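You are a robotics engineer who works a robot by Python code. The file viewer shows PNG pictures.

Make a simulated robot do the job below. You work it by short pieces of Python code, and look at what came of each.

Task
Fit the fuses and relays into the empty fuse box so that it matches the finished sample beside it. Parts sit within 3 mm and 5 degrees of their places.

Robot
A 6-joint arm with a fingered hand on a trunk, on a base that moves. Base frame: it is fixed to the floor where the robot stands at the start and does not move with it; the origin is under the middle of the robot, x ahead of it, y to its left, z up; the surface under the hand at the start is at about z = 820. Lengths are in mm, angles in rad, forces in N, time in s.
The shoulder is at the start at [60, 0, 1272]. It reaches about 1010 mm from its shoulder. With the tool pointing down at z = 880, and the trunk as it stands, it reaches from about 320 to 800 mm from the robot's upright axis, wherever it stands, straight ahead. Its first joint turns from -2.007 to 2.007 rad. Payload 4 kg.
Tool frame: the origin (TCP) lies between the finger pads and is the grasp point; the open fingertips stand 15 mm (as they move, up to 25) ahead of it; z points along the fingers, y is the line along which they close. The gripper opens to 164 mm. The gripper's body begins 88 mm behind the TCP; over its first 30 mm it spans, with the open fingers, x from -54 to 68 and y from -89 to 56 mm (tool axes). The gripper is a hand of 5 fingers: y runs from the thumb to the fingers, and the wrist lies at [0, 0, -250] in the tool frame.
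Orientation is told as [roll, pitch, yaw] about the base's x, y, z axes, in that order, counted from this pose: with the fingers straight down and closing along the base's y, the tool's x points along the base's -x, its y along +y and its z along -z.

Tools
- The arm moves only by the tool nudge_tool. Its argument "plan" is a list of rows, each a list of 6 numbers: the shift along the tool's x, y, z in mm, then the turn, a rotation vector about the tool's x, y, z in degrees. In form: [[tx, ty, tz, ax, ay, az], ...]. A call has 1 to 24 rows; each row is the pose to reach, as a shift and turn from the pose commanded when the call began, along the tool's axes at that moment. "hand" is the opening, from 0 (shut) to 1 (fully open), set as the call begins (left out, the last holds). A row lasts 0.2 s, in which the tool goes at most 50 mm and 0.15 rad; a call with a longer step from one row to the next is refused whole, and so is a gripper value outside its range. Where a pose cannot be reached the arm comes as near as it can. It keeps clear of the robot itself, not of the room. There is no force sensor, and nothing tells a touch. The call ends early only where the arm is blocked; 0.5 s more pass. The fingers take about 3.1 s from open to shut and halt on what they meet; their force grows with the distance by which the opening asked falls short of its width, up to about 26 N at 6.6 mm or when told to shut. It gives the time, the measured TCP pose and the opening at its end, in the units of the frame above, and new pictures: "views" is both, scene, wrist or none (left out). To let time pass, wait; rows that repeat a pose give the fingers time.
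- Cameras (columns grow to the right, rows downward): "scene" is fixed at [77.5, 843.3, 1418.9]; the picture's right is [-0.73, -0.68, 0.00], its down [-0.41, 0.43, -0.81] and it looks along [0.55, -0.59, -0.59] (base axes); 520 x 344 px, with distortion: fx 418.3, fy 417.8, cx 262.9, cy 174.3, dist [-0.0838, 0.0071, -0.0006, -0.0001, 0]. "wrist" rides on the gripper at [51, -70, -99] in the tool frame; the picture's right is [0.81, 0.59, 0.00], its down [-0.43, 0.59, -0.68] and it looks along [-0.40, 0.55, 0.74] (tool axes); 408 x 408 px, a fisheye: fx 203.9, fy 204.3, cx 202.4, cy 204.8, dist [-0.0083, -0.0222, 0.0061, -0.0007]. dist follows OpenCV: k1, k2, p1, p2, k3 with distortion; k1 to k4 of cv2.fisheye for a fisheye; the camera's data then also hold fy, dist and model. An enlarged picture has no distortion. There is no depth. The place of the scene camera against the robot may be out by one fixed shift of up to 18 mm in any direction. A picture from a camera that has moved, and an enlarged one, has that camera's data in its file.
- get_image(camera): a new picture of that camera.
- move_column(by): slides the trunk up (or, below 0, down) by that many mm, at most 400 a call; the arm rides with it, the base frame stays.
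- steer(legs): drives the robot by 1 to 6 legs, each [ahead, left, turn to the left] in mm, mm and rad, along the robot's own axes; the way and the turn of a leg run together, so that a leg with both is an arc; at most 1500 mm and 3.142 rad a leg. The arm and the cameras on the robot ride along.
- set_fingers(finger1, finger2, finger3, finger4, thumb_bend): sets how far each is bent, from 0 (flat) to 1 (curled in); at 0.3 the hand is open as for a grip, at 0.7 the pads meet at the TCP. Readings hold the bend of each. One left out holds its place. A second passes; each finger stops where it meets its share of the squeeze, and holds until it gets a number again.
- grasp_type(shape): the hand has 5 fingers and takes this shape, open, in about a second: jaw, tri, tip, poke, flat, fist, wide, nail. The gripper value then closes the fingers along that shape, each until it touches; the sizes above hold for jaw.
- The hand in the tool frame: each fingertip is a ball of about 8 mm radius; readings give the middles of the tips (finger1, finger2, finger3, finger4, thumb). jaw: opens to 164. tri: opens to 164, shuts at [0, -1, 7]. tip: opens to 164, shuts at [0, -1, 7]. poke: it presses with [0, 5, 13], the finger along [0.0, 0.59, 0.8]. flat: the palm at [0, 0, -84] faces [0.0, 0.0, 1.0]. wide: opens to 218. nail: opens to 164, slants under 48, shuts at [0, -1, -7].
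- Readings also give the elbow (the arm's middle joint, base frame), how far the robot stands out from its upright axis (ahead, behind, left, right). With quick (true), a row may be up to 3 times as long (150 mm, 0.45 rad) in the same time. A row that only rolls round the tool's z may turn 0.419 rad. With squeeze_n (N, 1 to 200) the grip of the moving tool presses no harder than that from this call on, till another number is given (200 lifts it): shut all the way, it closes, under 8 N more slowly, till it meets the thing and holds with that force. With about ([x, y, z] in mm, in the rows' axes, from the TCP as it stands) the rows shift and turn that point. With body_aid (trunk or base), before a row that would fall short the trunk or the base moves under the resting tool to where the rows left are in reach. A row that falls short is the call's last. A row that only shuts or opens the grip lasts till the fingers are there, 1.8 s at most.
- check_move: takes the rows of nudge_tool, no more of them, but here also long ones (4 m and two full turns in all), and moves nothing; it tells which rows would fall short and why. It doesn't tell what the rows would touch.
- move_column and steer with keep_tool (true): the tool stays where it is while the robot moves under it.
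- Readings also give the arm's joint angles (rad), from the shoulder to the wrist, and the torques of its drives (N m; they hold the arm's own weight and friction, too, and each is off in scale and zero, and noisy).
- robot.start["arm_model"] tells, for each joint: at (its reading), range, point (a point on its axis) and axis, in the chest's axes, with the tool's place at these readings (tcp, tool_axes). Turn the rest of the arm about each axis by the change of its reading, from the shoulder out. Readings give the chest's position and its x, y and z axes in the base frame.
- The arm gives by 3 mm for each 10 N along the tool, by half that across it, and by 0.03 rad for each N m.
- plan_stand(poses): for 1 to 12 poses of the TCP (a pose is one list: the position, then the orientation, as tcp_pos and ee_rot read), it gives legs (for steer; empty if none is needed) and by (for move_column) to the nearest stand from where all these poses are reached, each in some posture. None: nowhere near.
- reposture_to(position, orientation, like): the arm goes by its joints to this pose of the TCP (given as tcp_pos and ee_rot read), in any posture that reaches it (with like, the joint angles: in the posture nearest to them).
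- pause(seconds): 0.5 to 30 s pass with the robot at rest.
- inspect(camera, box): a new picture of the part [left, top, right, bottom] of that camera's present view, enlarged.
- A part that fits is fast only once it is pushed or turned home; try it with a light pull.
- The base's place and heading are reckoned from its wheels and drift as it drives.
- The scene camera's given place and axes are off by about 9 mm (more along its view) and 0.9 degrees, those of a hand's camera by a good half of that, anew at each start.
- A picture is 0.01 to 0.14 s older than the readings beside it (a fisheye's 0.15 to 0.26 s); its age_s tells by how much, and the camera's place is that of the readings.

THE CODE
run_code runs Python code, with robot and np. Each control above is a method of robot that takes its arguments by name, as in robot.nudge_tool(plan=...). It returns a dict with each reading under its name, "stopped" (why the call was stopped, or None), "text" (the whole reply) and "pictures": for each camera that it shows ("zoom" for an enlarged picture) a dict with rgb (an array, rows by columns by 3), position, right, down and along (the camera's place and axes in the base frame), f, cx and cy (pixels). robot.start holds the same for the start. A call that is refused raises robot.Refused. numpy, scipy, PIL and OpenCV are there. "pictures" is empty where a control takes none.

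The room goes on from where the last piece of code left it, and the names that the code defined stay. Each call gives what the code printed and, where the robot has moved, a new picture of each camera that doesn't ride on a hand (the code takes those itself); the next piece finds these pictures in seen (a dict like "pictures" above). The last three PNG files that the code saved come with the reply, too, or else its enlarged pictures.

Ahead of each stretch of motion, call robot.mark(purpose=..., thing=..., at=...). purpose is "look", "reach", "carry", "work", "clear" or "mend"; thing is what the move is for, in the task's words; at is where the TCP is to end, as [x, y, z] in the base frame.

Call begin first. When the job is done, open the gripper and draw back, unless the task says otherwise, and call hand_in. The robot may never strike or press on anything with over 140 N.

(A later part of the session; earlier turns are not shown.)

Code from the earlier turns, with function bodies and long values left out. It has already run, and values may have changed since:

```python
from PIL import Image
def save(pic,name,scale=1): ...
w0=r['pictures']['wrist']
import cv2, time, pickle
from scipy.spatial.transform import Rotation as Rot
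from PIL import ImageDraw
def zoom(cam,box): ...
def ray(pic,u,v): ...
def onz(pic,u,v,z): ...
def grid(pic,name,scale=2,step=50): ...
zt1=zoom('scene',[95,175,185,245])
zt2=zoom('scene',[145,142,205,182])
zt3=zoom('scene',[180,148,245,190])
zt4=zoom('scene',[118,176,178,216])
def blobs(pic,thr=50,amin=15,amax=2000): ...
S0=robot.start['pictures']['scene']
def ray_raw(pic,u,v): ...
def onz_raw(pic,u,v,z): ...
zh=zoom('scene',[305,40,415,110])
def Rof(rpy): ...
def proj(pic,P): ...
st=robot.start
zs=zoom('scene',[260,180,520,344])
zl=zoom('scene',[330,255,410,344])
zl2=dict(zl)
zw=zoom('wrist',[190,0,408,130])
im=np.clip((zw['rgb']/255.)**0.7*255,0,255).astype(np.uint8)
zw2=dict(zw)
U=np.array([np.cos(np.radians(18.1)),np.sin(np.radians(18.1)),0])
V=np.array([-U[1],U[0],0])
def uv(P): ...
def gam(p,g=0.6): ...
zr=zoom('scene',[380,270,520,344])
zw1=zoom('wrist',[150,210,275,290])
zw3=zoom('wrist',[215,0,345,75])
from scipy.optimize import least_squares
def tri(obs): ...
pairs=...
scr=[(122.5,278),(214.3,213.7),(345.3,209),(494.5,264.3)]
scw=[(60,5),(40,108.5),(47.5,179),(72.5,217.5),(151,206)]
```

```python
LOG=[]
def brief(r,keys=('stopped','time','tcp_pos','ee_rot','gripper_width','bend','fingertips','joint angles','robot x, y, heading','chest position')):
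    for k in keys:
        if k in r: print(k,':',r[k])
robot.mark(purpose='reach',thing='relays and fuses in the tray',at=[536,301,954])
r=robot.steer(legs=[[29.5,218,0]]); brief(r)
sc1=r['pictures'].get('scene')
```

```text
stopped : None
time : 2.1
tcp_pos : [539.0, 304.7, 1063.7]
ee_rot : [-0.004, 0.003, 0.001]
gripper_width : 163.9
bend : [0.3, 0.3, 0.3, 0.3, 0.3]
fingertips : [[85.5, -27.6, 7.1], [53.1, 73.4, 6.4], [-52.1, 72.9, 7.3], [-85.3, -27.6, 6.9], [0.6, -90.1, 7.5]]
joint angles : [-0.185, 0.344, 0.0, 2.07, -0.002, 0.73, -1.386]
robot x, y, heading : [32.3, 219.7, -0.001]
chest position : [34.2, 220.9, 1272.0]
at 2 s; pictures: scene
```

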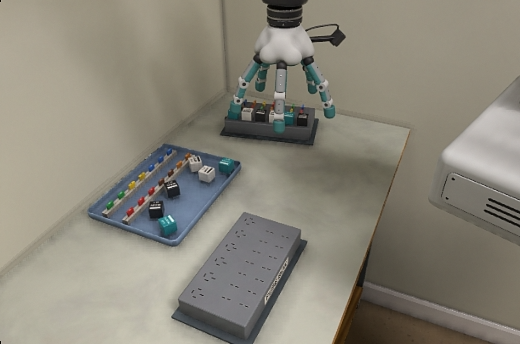

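```python
t0=time.time()
def wrist(): return robot.get_image(camera='wrist')['pictures']['wrist']
def wtiles(n=4,lo=40,hi=368):
    s=(hi-lo)/n; out=[]
    for i in range(n):
        for j in range(n):
            out.append(zoom('wrist',[lo+j*s-4,lo+i*s-4,lo+(j+1)*s+4,lo+(i+1)*s+4]))
    return out
SHOT={}
SHOT['s1']=dict(r={k:v for k,v in r.items() if k!='pictures'},w=wrist(),t=wtiles(),sh=[zoom('scene',[220,20,350,110]),zoom('scene',[220,70,350,140])])
print(time.time()-t0)
save(SHOT['s1']['w'],'a.png',2); grid(SHOT['s1']['sh'][1],'b.png')
```

```text
14.967320680618286
at 2 s; pictures: a.png, b.png
```

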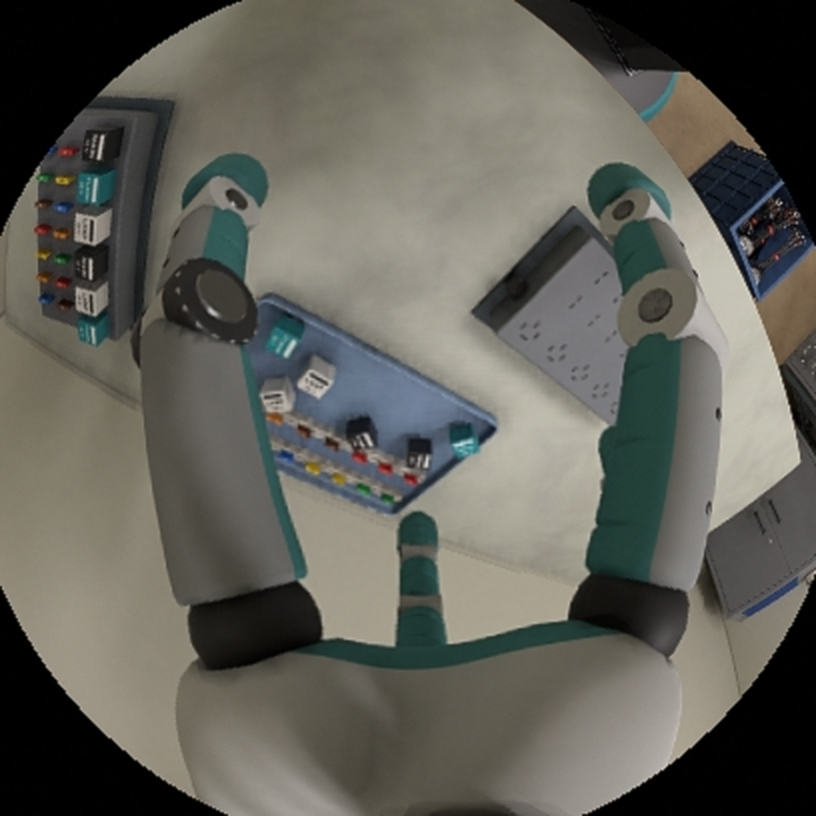

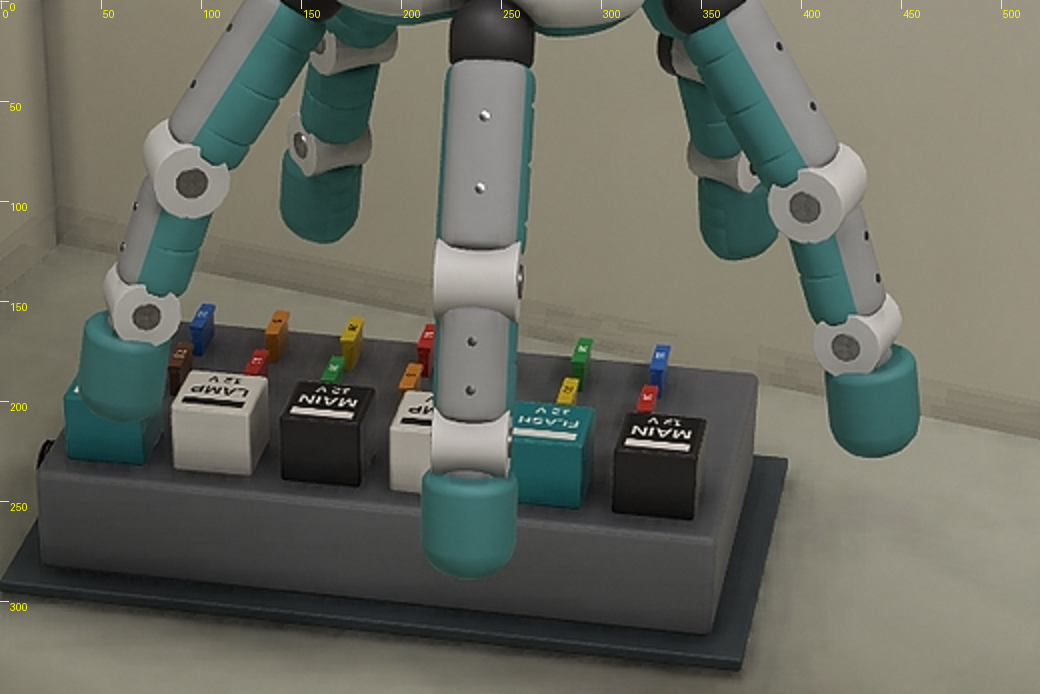

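```python
zz=zoom('wrist',[12,70,66,170]); save(zz,'a.png',2)
SB=[zoom('scene',b) for b in ([180,272,250,319],[200,245,270,292],[215,215,285,262],[235,222,305,269],[225,255,295,302],[205,280,275,327])]
ST=[zoom('scene',b) for b in ([145,142,205,182],[180,148,245,190],[118,176,178,216],[95,185,160,228],[120,160,185,203],[138,195,198,240],[150,170,210,210])]
grid(SB[0],'b.png'); grid(ST[5],'c.png')
```

```text
at 2 s; pictures: a.png, b.png, c.png
```

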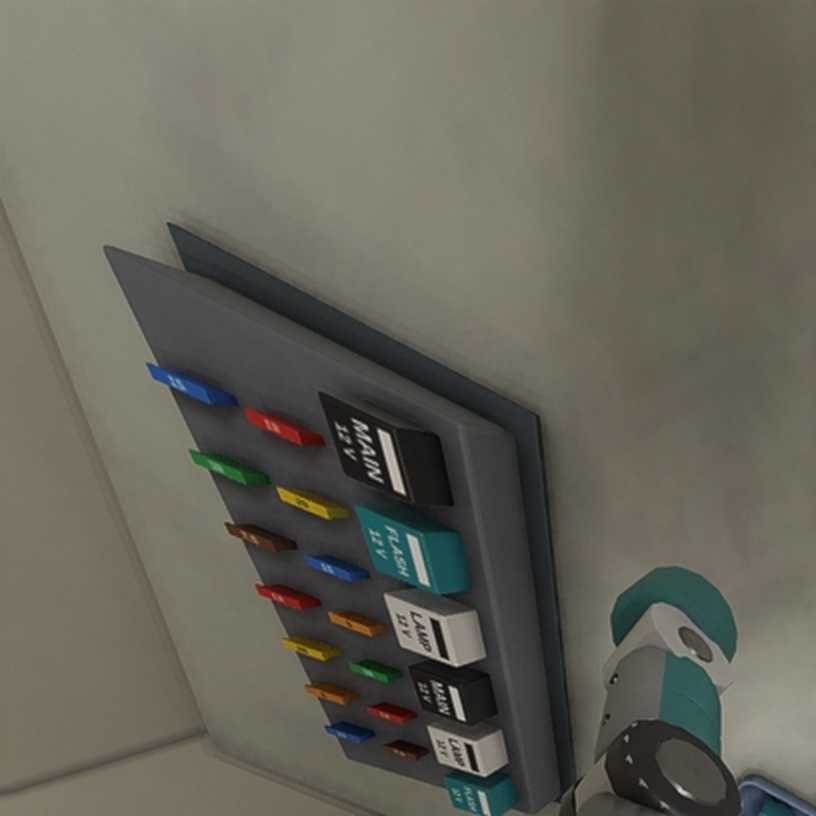

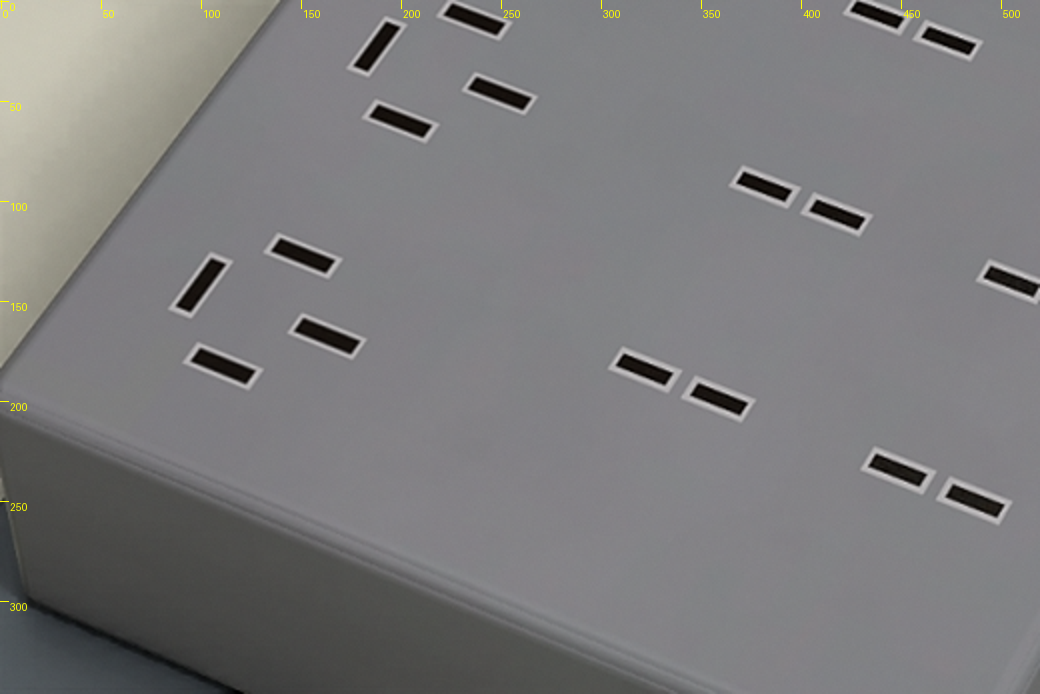

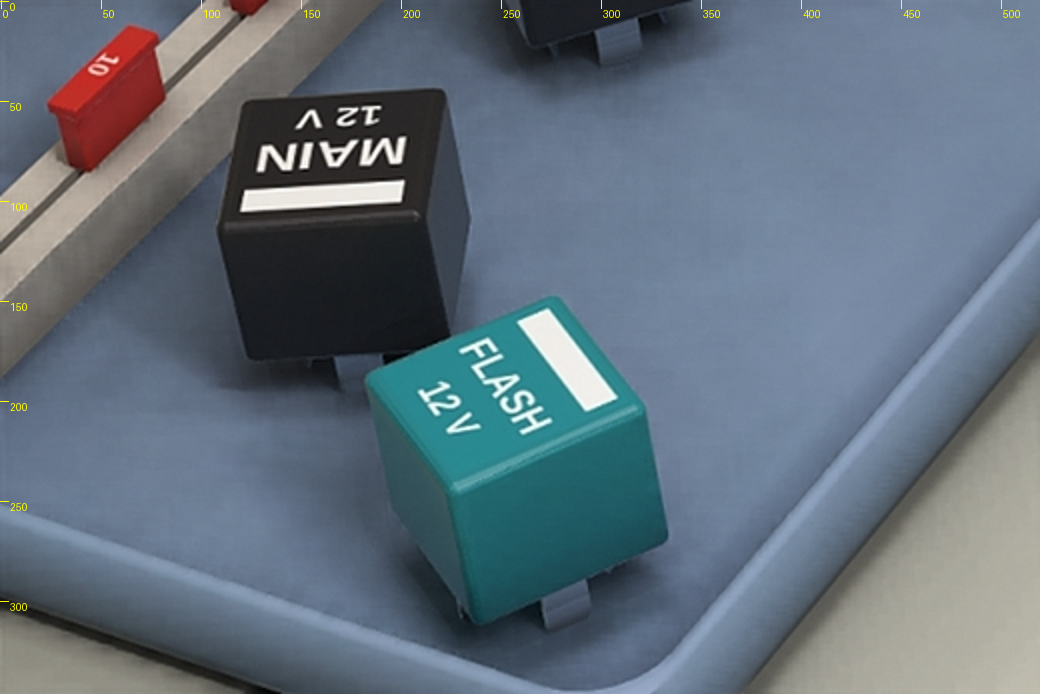

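```python
def rd(r): return {k:v for k,v in r.items() if k not in('pictures','text')}
robot.mark(purpose='reach',thing='relays and fuses in the tray',at=[539,305,954])
r=robot.move_column(by=-110); brief(r)
r=robot.grasp_type(shape='tri'); brief(r)
SHOT['s2']=dict(r=rd(r),w=wrist(),t=wtiles(),sh=[zoom('scene',[210,70,350,150]),zoom('scene',[200,110,350,200])])
save(SHOT['s2']['w'],'a.png',2); grid(SHOT['s2']['sh'][1],'b.png')
```

```text
stopped : None
time : 4.0
tcp_pos : [538.7, 304.3, 954.5]
ee_rot : [-0.002, 0.001, 0.001]
gripper_width : 163.9
bend : [0.3, 0.3, 0.3, 0.3, 0.3]
fingertips : [[85.5, -27.6, 7.1], [53.1, 73.4, 6.4], [-52.1, 72.9, 7.3], [-85.3, -27.6, 6.9], [0.6, -90.1, 7.5]]
joint angles : [-0.185, 0.347, 0.0, 2.072, -0.002, 0.724, -1.386]
robot x, y, heading : [32.3, 219.7, -0.001]
chest position : [33.4, 221.1, 1164.3]
stopped : None
time : 4.9
tcp_pos : [538.7, 304.4, 954.4]
ee_rot : [-0.002, 0.001, 0.001]
gripper_width : 163.9
bend : [0.08, 0.3, 0.3, 0.08, 0.25]
fingertips : [[109.8, -35.3, -7.9], [53.1, 73.4, 6.4], [-52.1, 72.9, 7.3], [-109.6, -34.5, -7.8], [0.6, -90.1, 7.5]]
joint angles : [-0.185, 0.347, 0.0, 2.073, -0.002, 0.723, -1.386]
robot x, y, heading : [32.4, 219.7, -0.001]
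chest position : [33.5, 221.2, 1164.3]
at 5 s; pictures: scene, a.png, b.png
```

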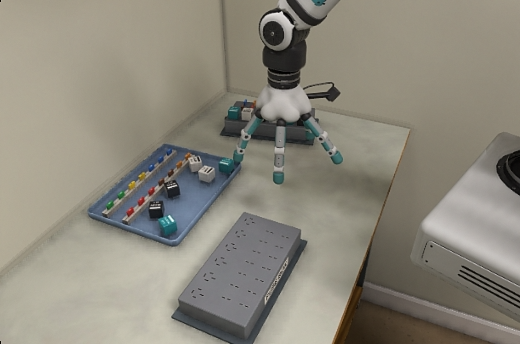

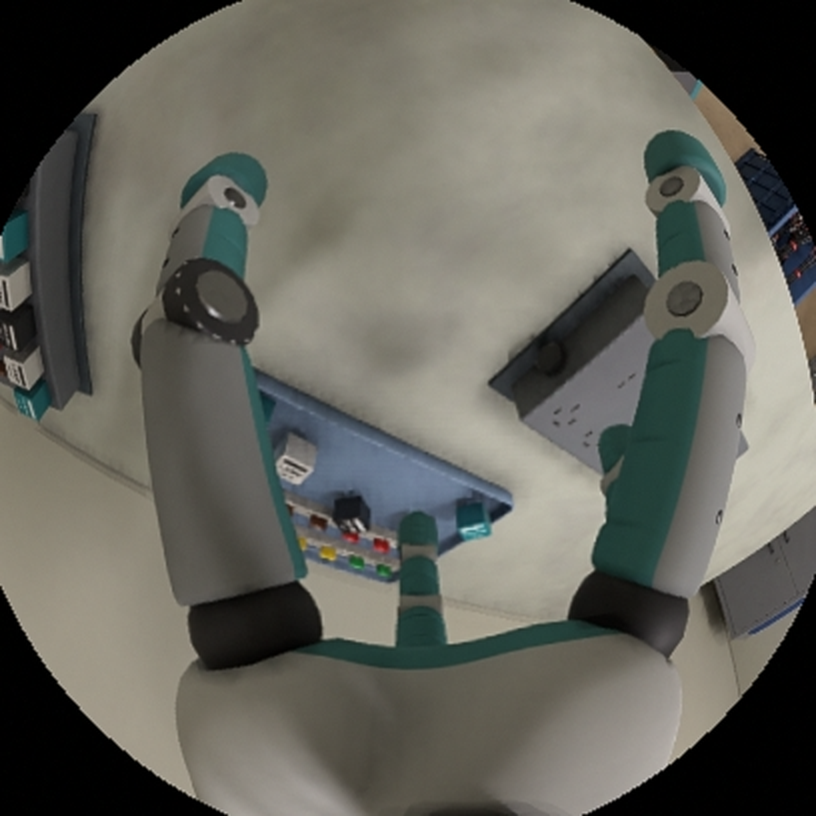

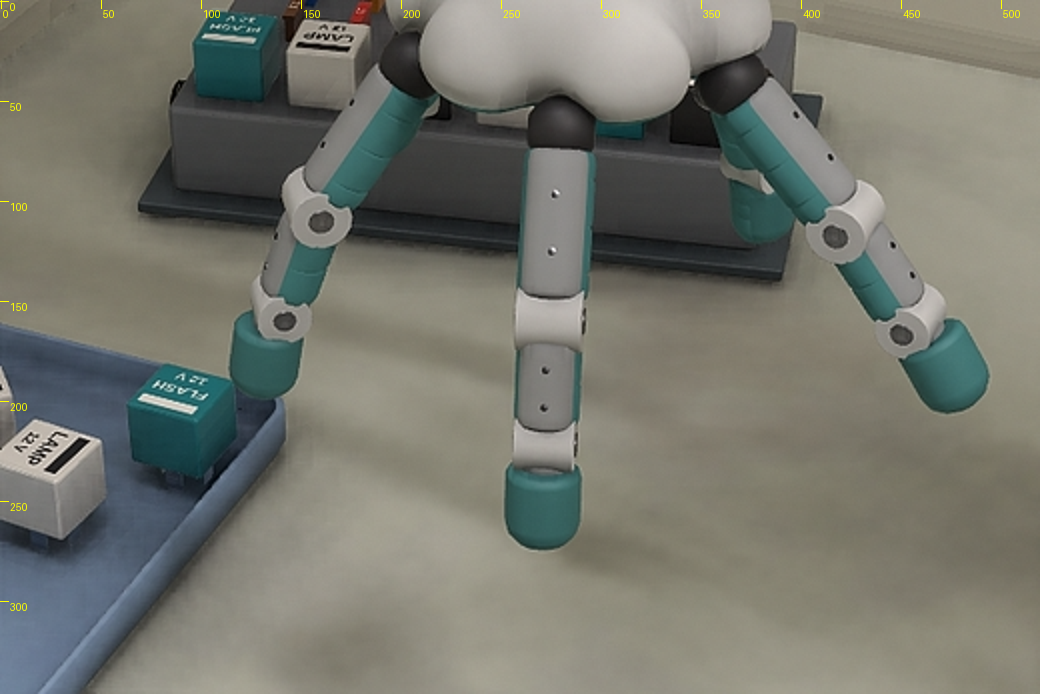

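```python
class Cam:
    def __init__(s,R,o): s.R=np.array(R,float); s.o=np.array(o,float)
    def n(s,P):
        d=(np.asarray(P,float)-s.o)@s.R; return d[...,:2]/d[...,2:3]
    def px(s,t,P): return s.n(P)*t['f']+np.array([t['cx'],t['cy']])
    def ray(s,n):
        d=s.R@np.r_[n,1.]; return d/np.linalg.norm(d)
    def onz(s,n,z):
        d=s.ray(n); return s.o+d*(z-s.o[2])/d[2]
    def moved(s,p):  # perturb in camera frame
        return Cam(s.R@Rot.from_rotvec(p[:3]).as_matrix(), s.o+s.R@p[3:6])
    def T(s):
        T=np.eye(4); T[:3,:3]=s.R; T[:3,3]=s.o; return T
def orth(M):
    u,_,vt=np.linalg.svd(M); return u@vt
def camof(p): return Cam(orth(np.c_[p['right'],p['down'],p['along']]),p['position'])
def camT(T): return Cam(T[:3,:3],T[:3,3])
def nrm(t,u,v): return np.array([(u-t['cx'])/t['f'],(v-t['cy'])/t['f']])
def mkT(R,p):
    T=np.eye(4); T[:3,:3]=R; T[:3,3]=p; return T
def Rz(a): return Rot.from_euler('z',a,degrees=True).as_matrix()
inv=np.linalg.inv
def app(T,P): return np.asarray(P,float)@T[:3,:3].T+T[:3,3]
# box frame: origin at relay-row centre on the top, x to the back, y to the left
T_RB=mkT(Rz(18.1),[481,511.9,860])
SC=camT(inv(T_RB)@camof(S0).T())
def slotmodel(g):
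    # g: fuse pitch, row1 x,row2 x, blade half spacing, relay back x, relay front x, side x, side y
    out=[]
    for i in range(6):
        y=(2.5-i)*38
        out+= [(g[4],y,1,'r',i),(g[5],y,0,'r',i),(g[6],y+g[7],0,'r',i),(g[6],y-g[7],0,'r',i)]
    for j,x in enumerate((g[1],g[2])):
        for i in range(7):
            y=(3-i)*g[0]
            out+=[(x+g[3],y,0,'f',j*7+i),(x-g[3],y,0,'f',j*7+i)]
    return out
g0=np.array([28,-48,-80,4.75,8.4,-8.4,0,8.4])
def darkcent(t):
    g=t['rgb'].astype(float).mean(2); out=[]
    n,l,stt,c=cv2.connectedComponentsWithStats((g<70).astype(np.uint8))
    for i in range(1,n):
        x,y,w,h,a=stt[i]
        if a<30 or a>600 or x<5 or y<5 or x+w>=g.shape[1]-5 or y+h>=g.shape[0]-5: continue
        m=cv2.dilate((l==i).astype(np.uint8),np.ones((3,3),np.uint8))>0
        wgt=np.clip((140-g)/100,0,1)*m; yy,xx=np.mgrid[:g.shape[0],:g.shape[1]]
        out.append(nrm(t,(wgt*xx).sum()/wgt.sum(),(wgt*yy).sum()/wgt.sum()))
    return out
M=np.array([m[:2] for m in slotmodel(g0)]); obs=[]
for ti,t in enumerate(SB):
    for n in darkcent(t):
        P=SC.onz(n,0); d=np.linalg.norm(M-P[:2],axis=1); k=d.argmin()
        if d[k]<2.5: obs.append((k,n,ti))
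print(len(obs),len(set(o[0] for o in obs)))
ks=np.array([o[0] for o in obs]); ns=np.array([o[1] for o in obs])
def res(p):
    g=np.r_[p[6:12],0,p[12]]; M=np.array([m[:2]+(0,) for m in slotmodel(g)])
    return ((SC.moved(p[:6]).n(M[ks])-ns)*750).ravel()
sol=least_squares(res,np.r_[np.zeros(6),g0[:6],g0[7]],x_scale=np.r_[[1e-3]*3,[1]*10])
print(np.round(sol.x,4),np.std(sol.fun))
tis=np.array([o[2] for o in obs])
for ti in range(6): print(ti,np.round(sol.fun.reshape(-1,2)[tis==ti].mean(0),3))
cov=inv(sol.jac.T@sol.jac)*np.var(sol.fun); print(np.round(np.sqrt(np.diag(cov)),4))
SC1=SC.moved(sol.x[:6]); print(SC1.o)
```

```text
100 52
[ 1.20000e-03 -1.03000e-02  8.80000e-03  8.57370e+00  2.06380e+00
  3.71870e+00  2.79830e+01 -4.81827e+01 -8.03188e+01  4.79330e+00
  8.41340e+00 -8.48030e+00  8.36410e+00] 0.03547003412846733
0 [0.001 0.04 ]
1 [ 0.032 -0.003]
2 [-0.019 -0.02 ]
3 [-0.004 -0.006]
4 [0.003 0.002]
5 [-0.026  0.008]
[4.000e-04 6.000e-04 4.000e-04 5.455e-01 3.692e-01 2.656e-01 4.400e-03
 3.400e-02 5.300e-02 5.300e-03 1.830e-02 1.650e-02 9.900e-03]
[-287.58817006  435.11824946  555.03386718]
at 5 s; pictures: none, as the robot has not moved
```

```python
G=np.array([28,-48,-80,4.78,8.4,-8.4,0,8.4])
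SM=slotmodel(G); SP=np.array([m[:2]+(0,) for m in SM],float)
def res2(p): return ((SC.moved(p[:6]).n(SP[ks])-ns)*750).ravel()
s2=least_squares(res2,np.zeros(6),x_scale=np.r_[[1e-3]*3,[1]*3]); print(np.std(s2.fun))
SC=SC.moved(s2.x); print(SC.o)
def samp(t,cam,P,img=None):
    uvp=cam.px(t,P).astype(np.float32); im=t['rgb'] if img is None else img
    sh=uvp.shape[:-1]; m=uvp.reshape(sh[0],-1,2) if uvp.ndim>2 else uvp[:,None,:]
    out=cv2.remap(im.astype(np.float32),m[...,0],m[...,1],cv2.INTER_LINEAR,borderMode=cv2.BORDER_CONSTANT,borderValue=(np.nan,)*3)
    return out.reshape(sh+(3,))
def ortho(tiles,cam,x0,x1,y0,y1,z=0,res=0.25):
    xs=np.arange(x1,x0,-res); ys=np.arange(y1,y0,-res)
    X,Y=np.meshgrid(xs,ys,indexing='ij'); P=np.dstack([X,Y,np.full_like(X,z)])
    out=np.full(P.shape,np.nan,np.float32)
    front=((P-cam.o)@cam.R[:,2])>1
    for t in sorted(tiles,key=lambda t:t['f']):
        s=samp(t,cam,P); ok=np.isfinite(s).all(2)&front; out[ok]=s[ok]
    return np.nan_to_num(out).astype(np.uint8)
o=ortho(SB,SC,-10,12,40,110,res=0.06); Image.fromarray(o).save('a.png')
o=ortho(SB,SC,-60,-38,40,110,res=0.06); Image.fromarray(o).save('b.png')
# scene-derived robot<-box estimate
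T_RB=camof(S0).T()@inv(SC.T()); print(np.round(T_RB,3))
T_RB=mkT(Rz(np.degrees(np.arctan2(T_RB[1,0],T_RB[0,0]))),T_RB[:3,3])
ims=[]
for k in ('s1','s2'):
    c=camT(inv(T_RB)@camof(SHOT[k]['w']).T())
    o=Image.fromarray(ortho(SHOT[k]['t'],c,-110,30,-125,125)); d=ImageDraw.Draw(o)
    for p in SP: 
        a,b=(125-p[1])/.25,(30-p[0])/.25; d.ellipse([a-2,b-2,a+2,b+2],fill=(255,0,0))
    ims.append(np.array(o))
Image.fromarray(np.vstack(ims)).save('c.png')
```

```text
0.041362514604771035
[-284.77297381  436.54790695  552.53846676]
[[ 9.51000e-01 -3.09000e-01  9.00000e-03  4.78154e+02]
 [ 3.09000e-01  9.51000e-01  4.00000e-03  5.14182e+02]
 [-1.00000e-02 -1.00000e-03  1.00000e+00  8.63809e+02]
 [ 0.00000e+00  0.00000e+00  0.00000e+00  1.00000e+00]]
at 5 s; pictures: a.png, b.png, c.png
```

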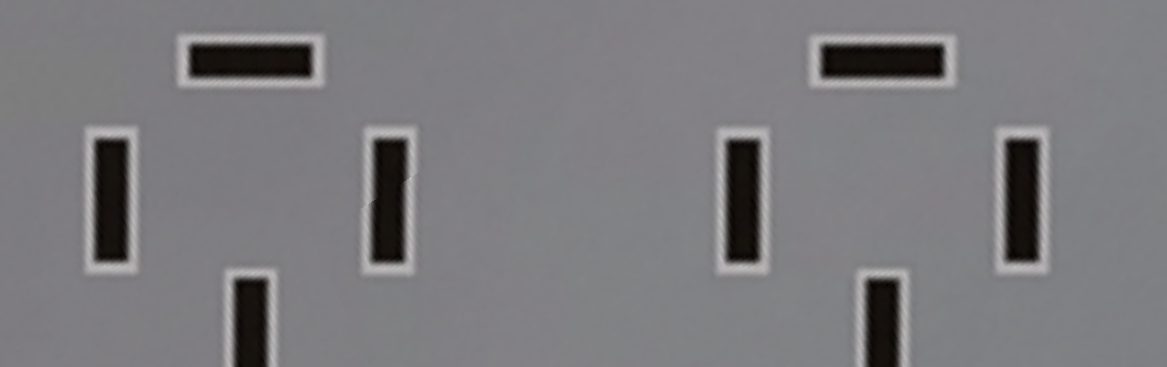

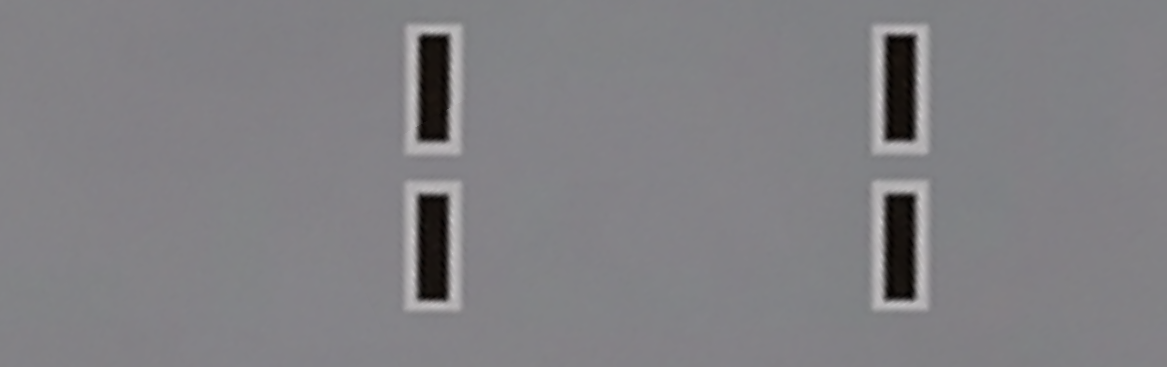

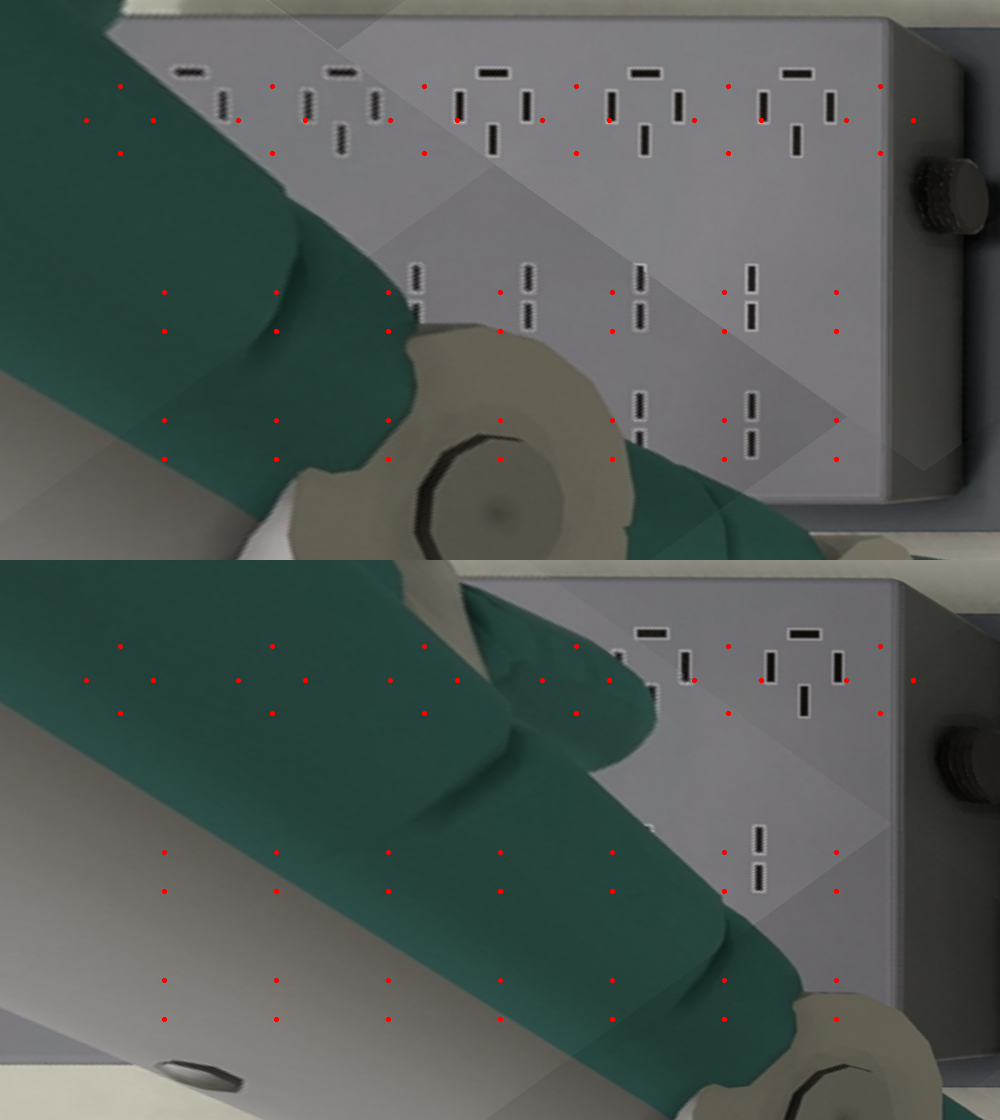

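```python
def Tread(r): return mkT(Rof(r['ee_rot']),r['tcp_pos'])
c0=camof(S0)
def show(t,name,pts=(),lines=(),scale=2,g=1.0,crop=None):
    im=Image.fromarray(gam(t,g)['rgb']); im=im.resize((int(im.width*scale),int(im.height*scale)),Image.BICUBIC); d=ImageDraw.Draw(im)
    for p in pts:
        a,b=(p[0]+.5)*scale-.5,(p[1]+.5)*scale-.5; rr=p[2]*scale if len(p)>2 and p[2]>0 else 1.2
        col=p[3] if len(p)>3 else (255,0,0)
        if np.isfinite(a+b) and abs(a)<1e4 and abs(b)<1e4: d.ellipse([a-rr,b-rr,a+rr,b+rr],outline=col)
    for l in lines:
        d.line([((p[0]+.5)*scale-.5,(p[1]+.5)*scale-.5) for p in l[:2]],fill=l[2] if len(l)>2 else (255,255,0))
    if crop: im=im.crop([int(c*scale) for c in crop])
    if name: im.save(name)
    return im
def tipcircles(t,cam,T,r):
    P=app(T,r['fingertips']); px=cam.px(t,P); dist=(P-cam.o)@cam.R[:,2]
    return [(a,b,8*t['f']/d) for (a,b),d in zip(px,dist) if d>0]
show(zh,'a.png',tipcircles(zh,c0,Tread(st),st))
t=SHOT['s1']['sh'][1]; show(t,'b.png',tipcircles(t,c0,Tread(SHOT['s1']['r']),SHOT['s1']['r']))
t=SHOT['s2']['sh'][1]; show(t,'c.png',tipcircles(t,c0,Tread(SHOT['s2']['r']),SHOT['s2']['r']))
print(t['position'],SB[0]['position'],SB[0]['along'])
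```

```text
[  77.5  843.3 1418.9] [  77.5  843.3 1418.9] [ 0.5513 -0.5873 -0.5926]
at 5 s; pictures: a.png, b.png, c.png
```

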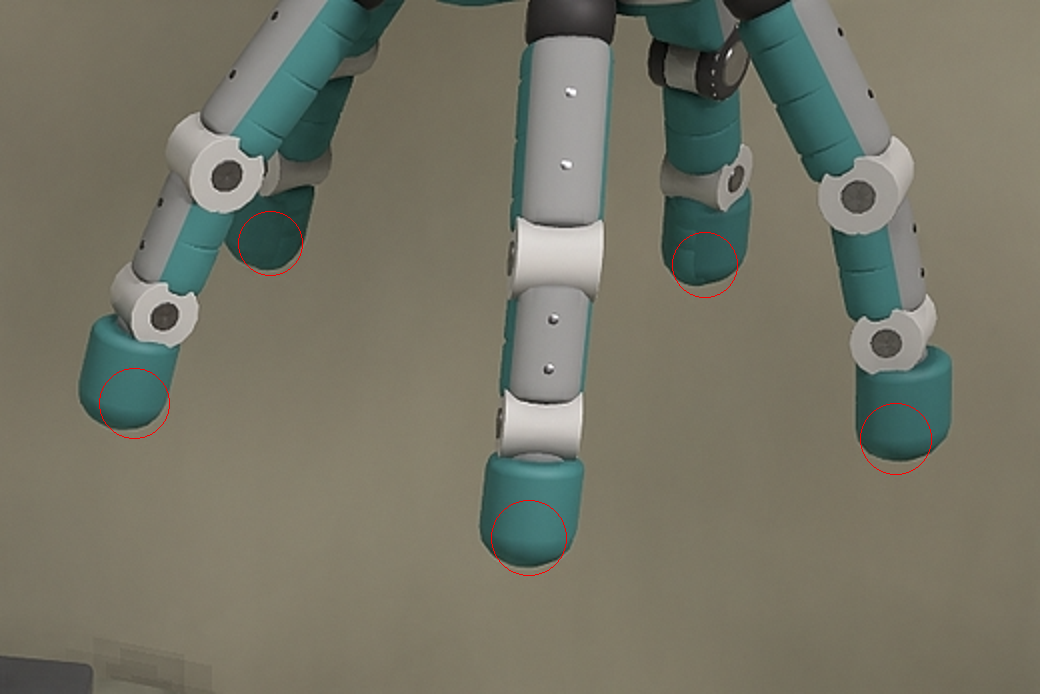

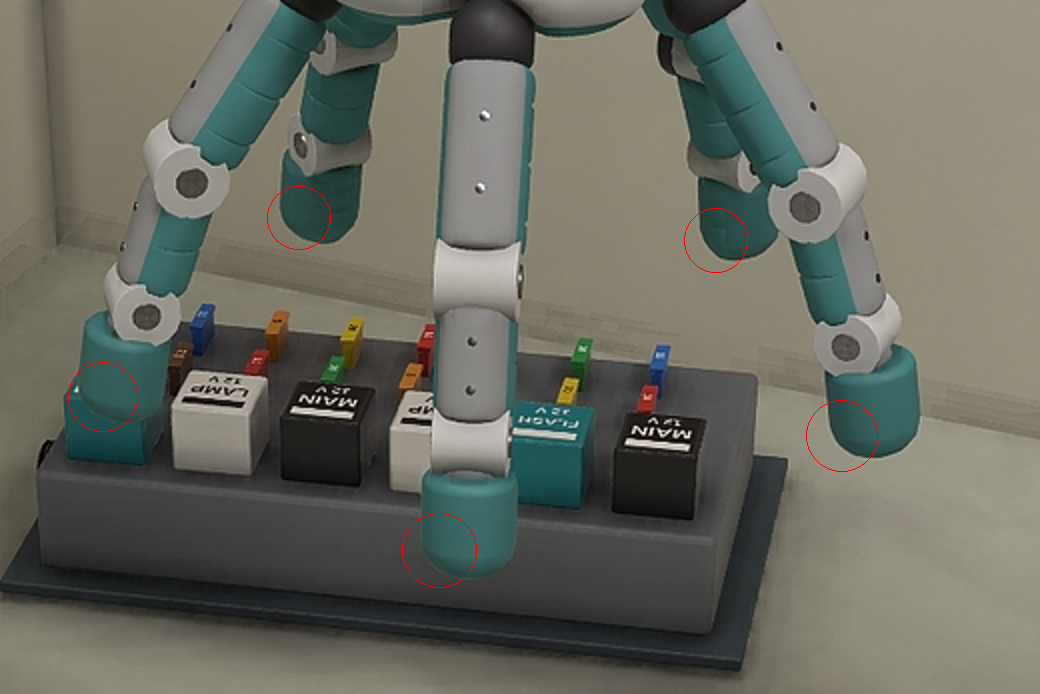

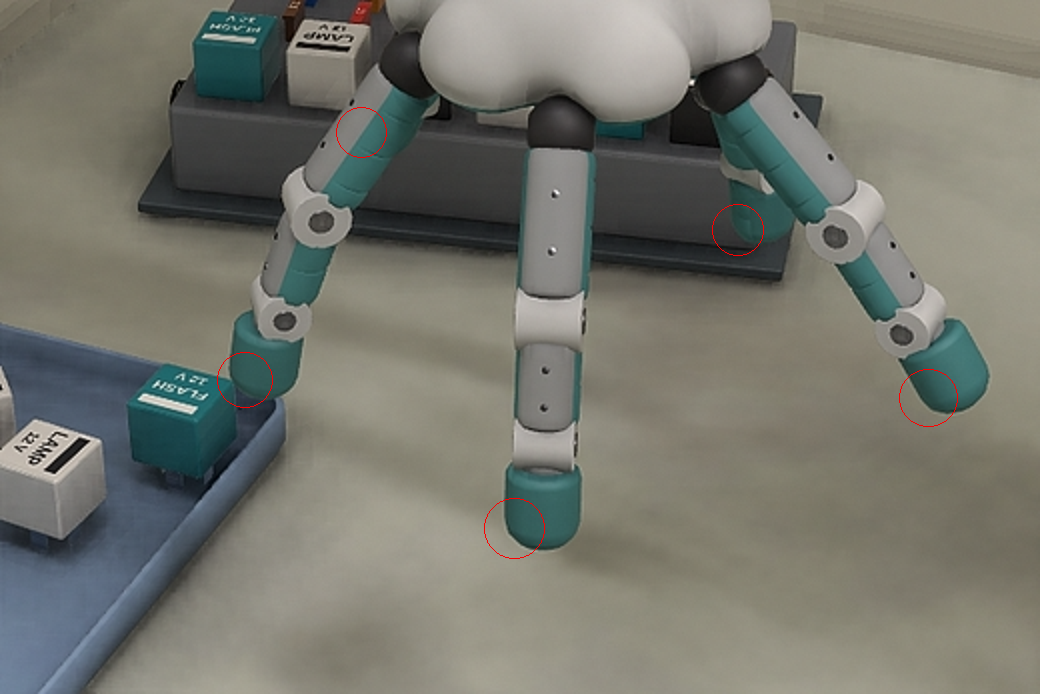

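```python
def slot_tpl(kind,rot,res,blur):
    L=7.5 if kind=='r' else 6.4; W=2.0 if kind=='r' else 1.85; b=0.65
    hx,hy=L/2+b+0.5,W/2+b+0.9
    nx,ny=int(hx/res),int(hy/res)
    X,Y=np.meshgrid(np.arange(-nx,nx+1)*res,np.arange(-ny,ny+1)*res,indexing='ij')
    from scipy.special import erf
    def bx(l,w): 
        s=blur*1.414
        return .25*(erf((X+l/2)/s)-erf((X-l/2)/s))*(erf((Y+w/2)/s)-erf((Y-w/2)/s))
    T=130+65*bx(L+2*b,W+2*b)-175*bx(L,W)
    return (T.T if rot else T).astype(np.float32)
def best_tile(tiles,cam,P,marg=3):
    best=None
    if np.any((np.atleast_2d(P)-cam.o)@cam.R[:,2]<5): return None
    for t in tiles:
        px=cam.px(t,np.atleast_2d(P)); h,w=t['rgb'].shape[:2]
        if px.min()<marg or px[:,0].max()>w-1-marg or px[:,1].max()>h-1-marg: continue
        if best is None or t['f']>best['f']: best=t
    return best
def find_slots(tiles,cam,search=2.0,res=0.1,thr=0.88):
    out=[]
    for k,m in enumerate(SM):
        c=SP[k]; t=best_tile(tiles,cam,c+np.array([[5,2.5,0],[-5,-2.5,0],[5,-2.5,0],[-5,2.5,0]])[:,[1,0,2] if m[2] else [0,1,2]])
        if t is None: continue
        mmpp=((c-cam.o)@cam.R[:,2])/min(t['f'],2500 if cam.o[2]>450 else 1224)
        if mmpp>0.7: continue
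        T=slot_tpl(m[3],m[2],res,max(0.12,mmpp*0.7)); s=int(search/res)
        nx,ny=T.shape[0]//2+s,T.shape[1]//2+s
        X,Y=np.meshgrid(np.arange(-nx,nx+1)*res,np.arange(-ny,ny+1)*res,indexing='ij')
        g=np.nan_to_num(samp(t,cam,np.dstack([X+c[0],Y+c[1],0*X])).mean(2),nan=100).astype(np.float32)
        cc=cv2.matchTemplate(g,T,cv2.TM_CCOEFF_NORMED); i,j=np.unravel_index(cc.argmax(),cc.shape)
        if cc[i,j]<thr or i in(0,2*s) or j in(0,2*s): continue
        di=.5*(cc[i-1,j]-cc[i+1,j])/(cc[i-1,j]-2*cc[i,j]+cc[i+1,j]); dj=.5*(cc[i,j-1]-cc[i,j+1])/(cc[i,j-1]-2*cc[i,j]+cc[i,j+1])
        P=c+np.array([(i+di-s)*res,(j+dj-s)*res,0]); out.append((k,cam.n(P),cc[i,j],mmpp))
    return out
def pnp(obs,cam,prior=(0.02,10.)):
    k=[o[0] for o in obs]; n=np.array([o[1] for o in obs]); dist=(SP[k]-cam.o)@cam.R[:,2]
    sg=np.array([np.hypot(0.03,0.15*o[3]) for o in obs])
    f=lambda p: np.r_[((cam.moved(p).n(SP[k])-n)*(dist/sg)[:,None]).ravel(),p[:3]/prior[0],p[3:]/prior[1]]
    s=least_squares(f,np.zeros(6),x_scale=np.r_[[1e-3]*3,[1]*3],loss='soft_l1',f_scale=2)
    return cam.moved(s.x),np.std(s.fun[:-6]),inv(s.jac.T@s.jac)
ob=find_slots(SB,SC); SC2,e,cv_=pnp(ob,SC); print(len(ob),e,SC2.o,np.round(np.sqrt(np.diag(cv_)),4),np.round(np.mean([o[2] for o in ob]),3)); SC=SC2
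for k in ('s1','s2'):
    c=camT(inv(T_RB)@camof(SHOT[k]['w']).T()); c0_=Cam(c.R,c.o); c.o=c.o-np.array([3.5,20,0])
    for it in range(2):
        ob=find_slots(SHOT[k]['t'],c,search=2.5 if it==0 else 1); c,e,cv_=pnp(ob,c)
    SHOT[k]['ob']=ob; SHOT[k]['cam']=c
    print(k,len(ob),round(e,2),np.round(c.o,2),np.round(c.o-c0_.o,2),np.round(Rot.from_matrix(c.R@c0_.R.T).as_rotvec(degrees=True),2),np.round(np.sqrt(np.diag(cv_)),4))
    print(np.round(inv(Tread(SHOT[k]['r']))@camof(SHOT[k]['w']).T(),4))
```

```text
52 0.67186840401247 [-284.79195351  436.35350217  552.73943593] [0.0003 0.0003 0.0003 0.2522 0.2543 0.1125] 0.99
s1 17 0.41 [ -82.22 -289.5   301.45] [ -5.16 -20.46   2.76] [-0.34 -0.28  0.06] [0.0014 0.0016 0.001  0.5852 0.5351 0.338 ]
[[ 8.08700e-01 -4.33400e-01 -3.97700e-01  5.12663e+01]
 [ 5.88200e-01  5.94500e-01  5.48300e-01 -7.05431e+01]
 [-1.20000e-03 -6.77300e-01  7.35700e-01 -9.83653e+01]
 [ 0.00000e+00  0.00000e+00  0.00000e+00  1.00000e+00]]
s2 8 0.25 [ -82.23 -288.77  190.39] [ -3.97 -18.96   0.9 ] [-0.22 -0.25  0.09] [0.0023 0.0027 0.0016 0.6924 0.7014 0.4609]
[[ 8.08900e-01 -4.33100e-01 -3.97700e-01  5.16698e+01]
 [ 5.88000e-01  5.95000e-01  5.48000e-01 -7.11460e+01]
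 [-7.00000e-04 -6.77100e-01  7.35900e-01 -9.87063e+01]
 [ 0.00000e+00  0.00000e+00  0.00000e+00  1.00000e+00]]
at 5 s; pictures: none, as the robot has not moved
```

```python
for k in ('s1','s2'): print(SHOT[k]['w']['position'],SHOT[k]['r']['tcp_pos'],SHOT[k]['t'][3]['position'],SHOT[k]['w']['along'])
HE0=mkT(orth(np.array([[.8087,-.4333,-.3977],[.5882,.5947,.5483],[0,-.6772,.7357]])),[51,-70,-99])
def vtile(cam_n_center,half):  # zoom the wrist on a direction (normalised coords)
    pass
def fish(d):
    d=np.asarray(d,float); r_=np.hypot(d[...,0],d[...,1]); th=np.arctan2(r_,d[...,2]); k=w0['dist']
    td=th*(1+k[0]*th**2+k[1]*th**4+k[2]*th**6+k[3]*th**8)
    return np.stack([w0['cx']+w0['f']*td*d[...,0]/r_,w0['cy']+w0['fy']*td*d[...,1]/r_],-1)
def wzoom(Ptool,half,HE=None):
    HE=HE0 if HE is None else HE
    c=fish(app(inv(HE),Ptool)); c=np.clip(c,half,408-half); return zoom('wrist',[c[0]-half,c[1]-half,c[0]+half,c[1]+half])
r2=SHOT['s2']['r']; ims=[]; FT=[]
for i in (0,1,2,4):
    t=wzoom(r2['fingertips'][i],32); FT.append(t)
    ims.append(np.array(show(t,None,tipcircles(t,camT(HE0),np.eye(4),r2),scale=1.3,g=0.7)))
Image.fromarray(np.vstack([np.hstack(ims[:2]),np.hstack(ims[2:])])).save('a.png')
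zf=zoom('scene',[258,150,303,190]); grid(gam(zf,.8),'b.png')
zf1=zoom('scene',[310,130,355,170]); grid(gam(zf1,.8),'c.png')
```

```text
[ 488.1  234.5 1162.5] [539.0, 304.7, 1063.7] [ 488.1  234.5 1162.5] [ 0.3949  0.5457 -0.7391]
[ 487.2  233.4 1053.3] [538.7, 304.4, 954.4] [ 487.2  233.4 1053.3] [ 0.3964  0.5469 -0.7375]
at 5 s; pictures: a.png, b.png, c.png
```

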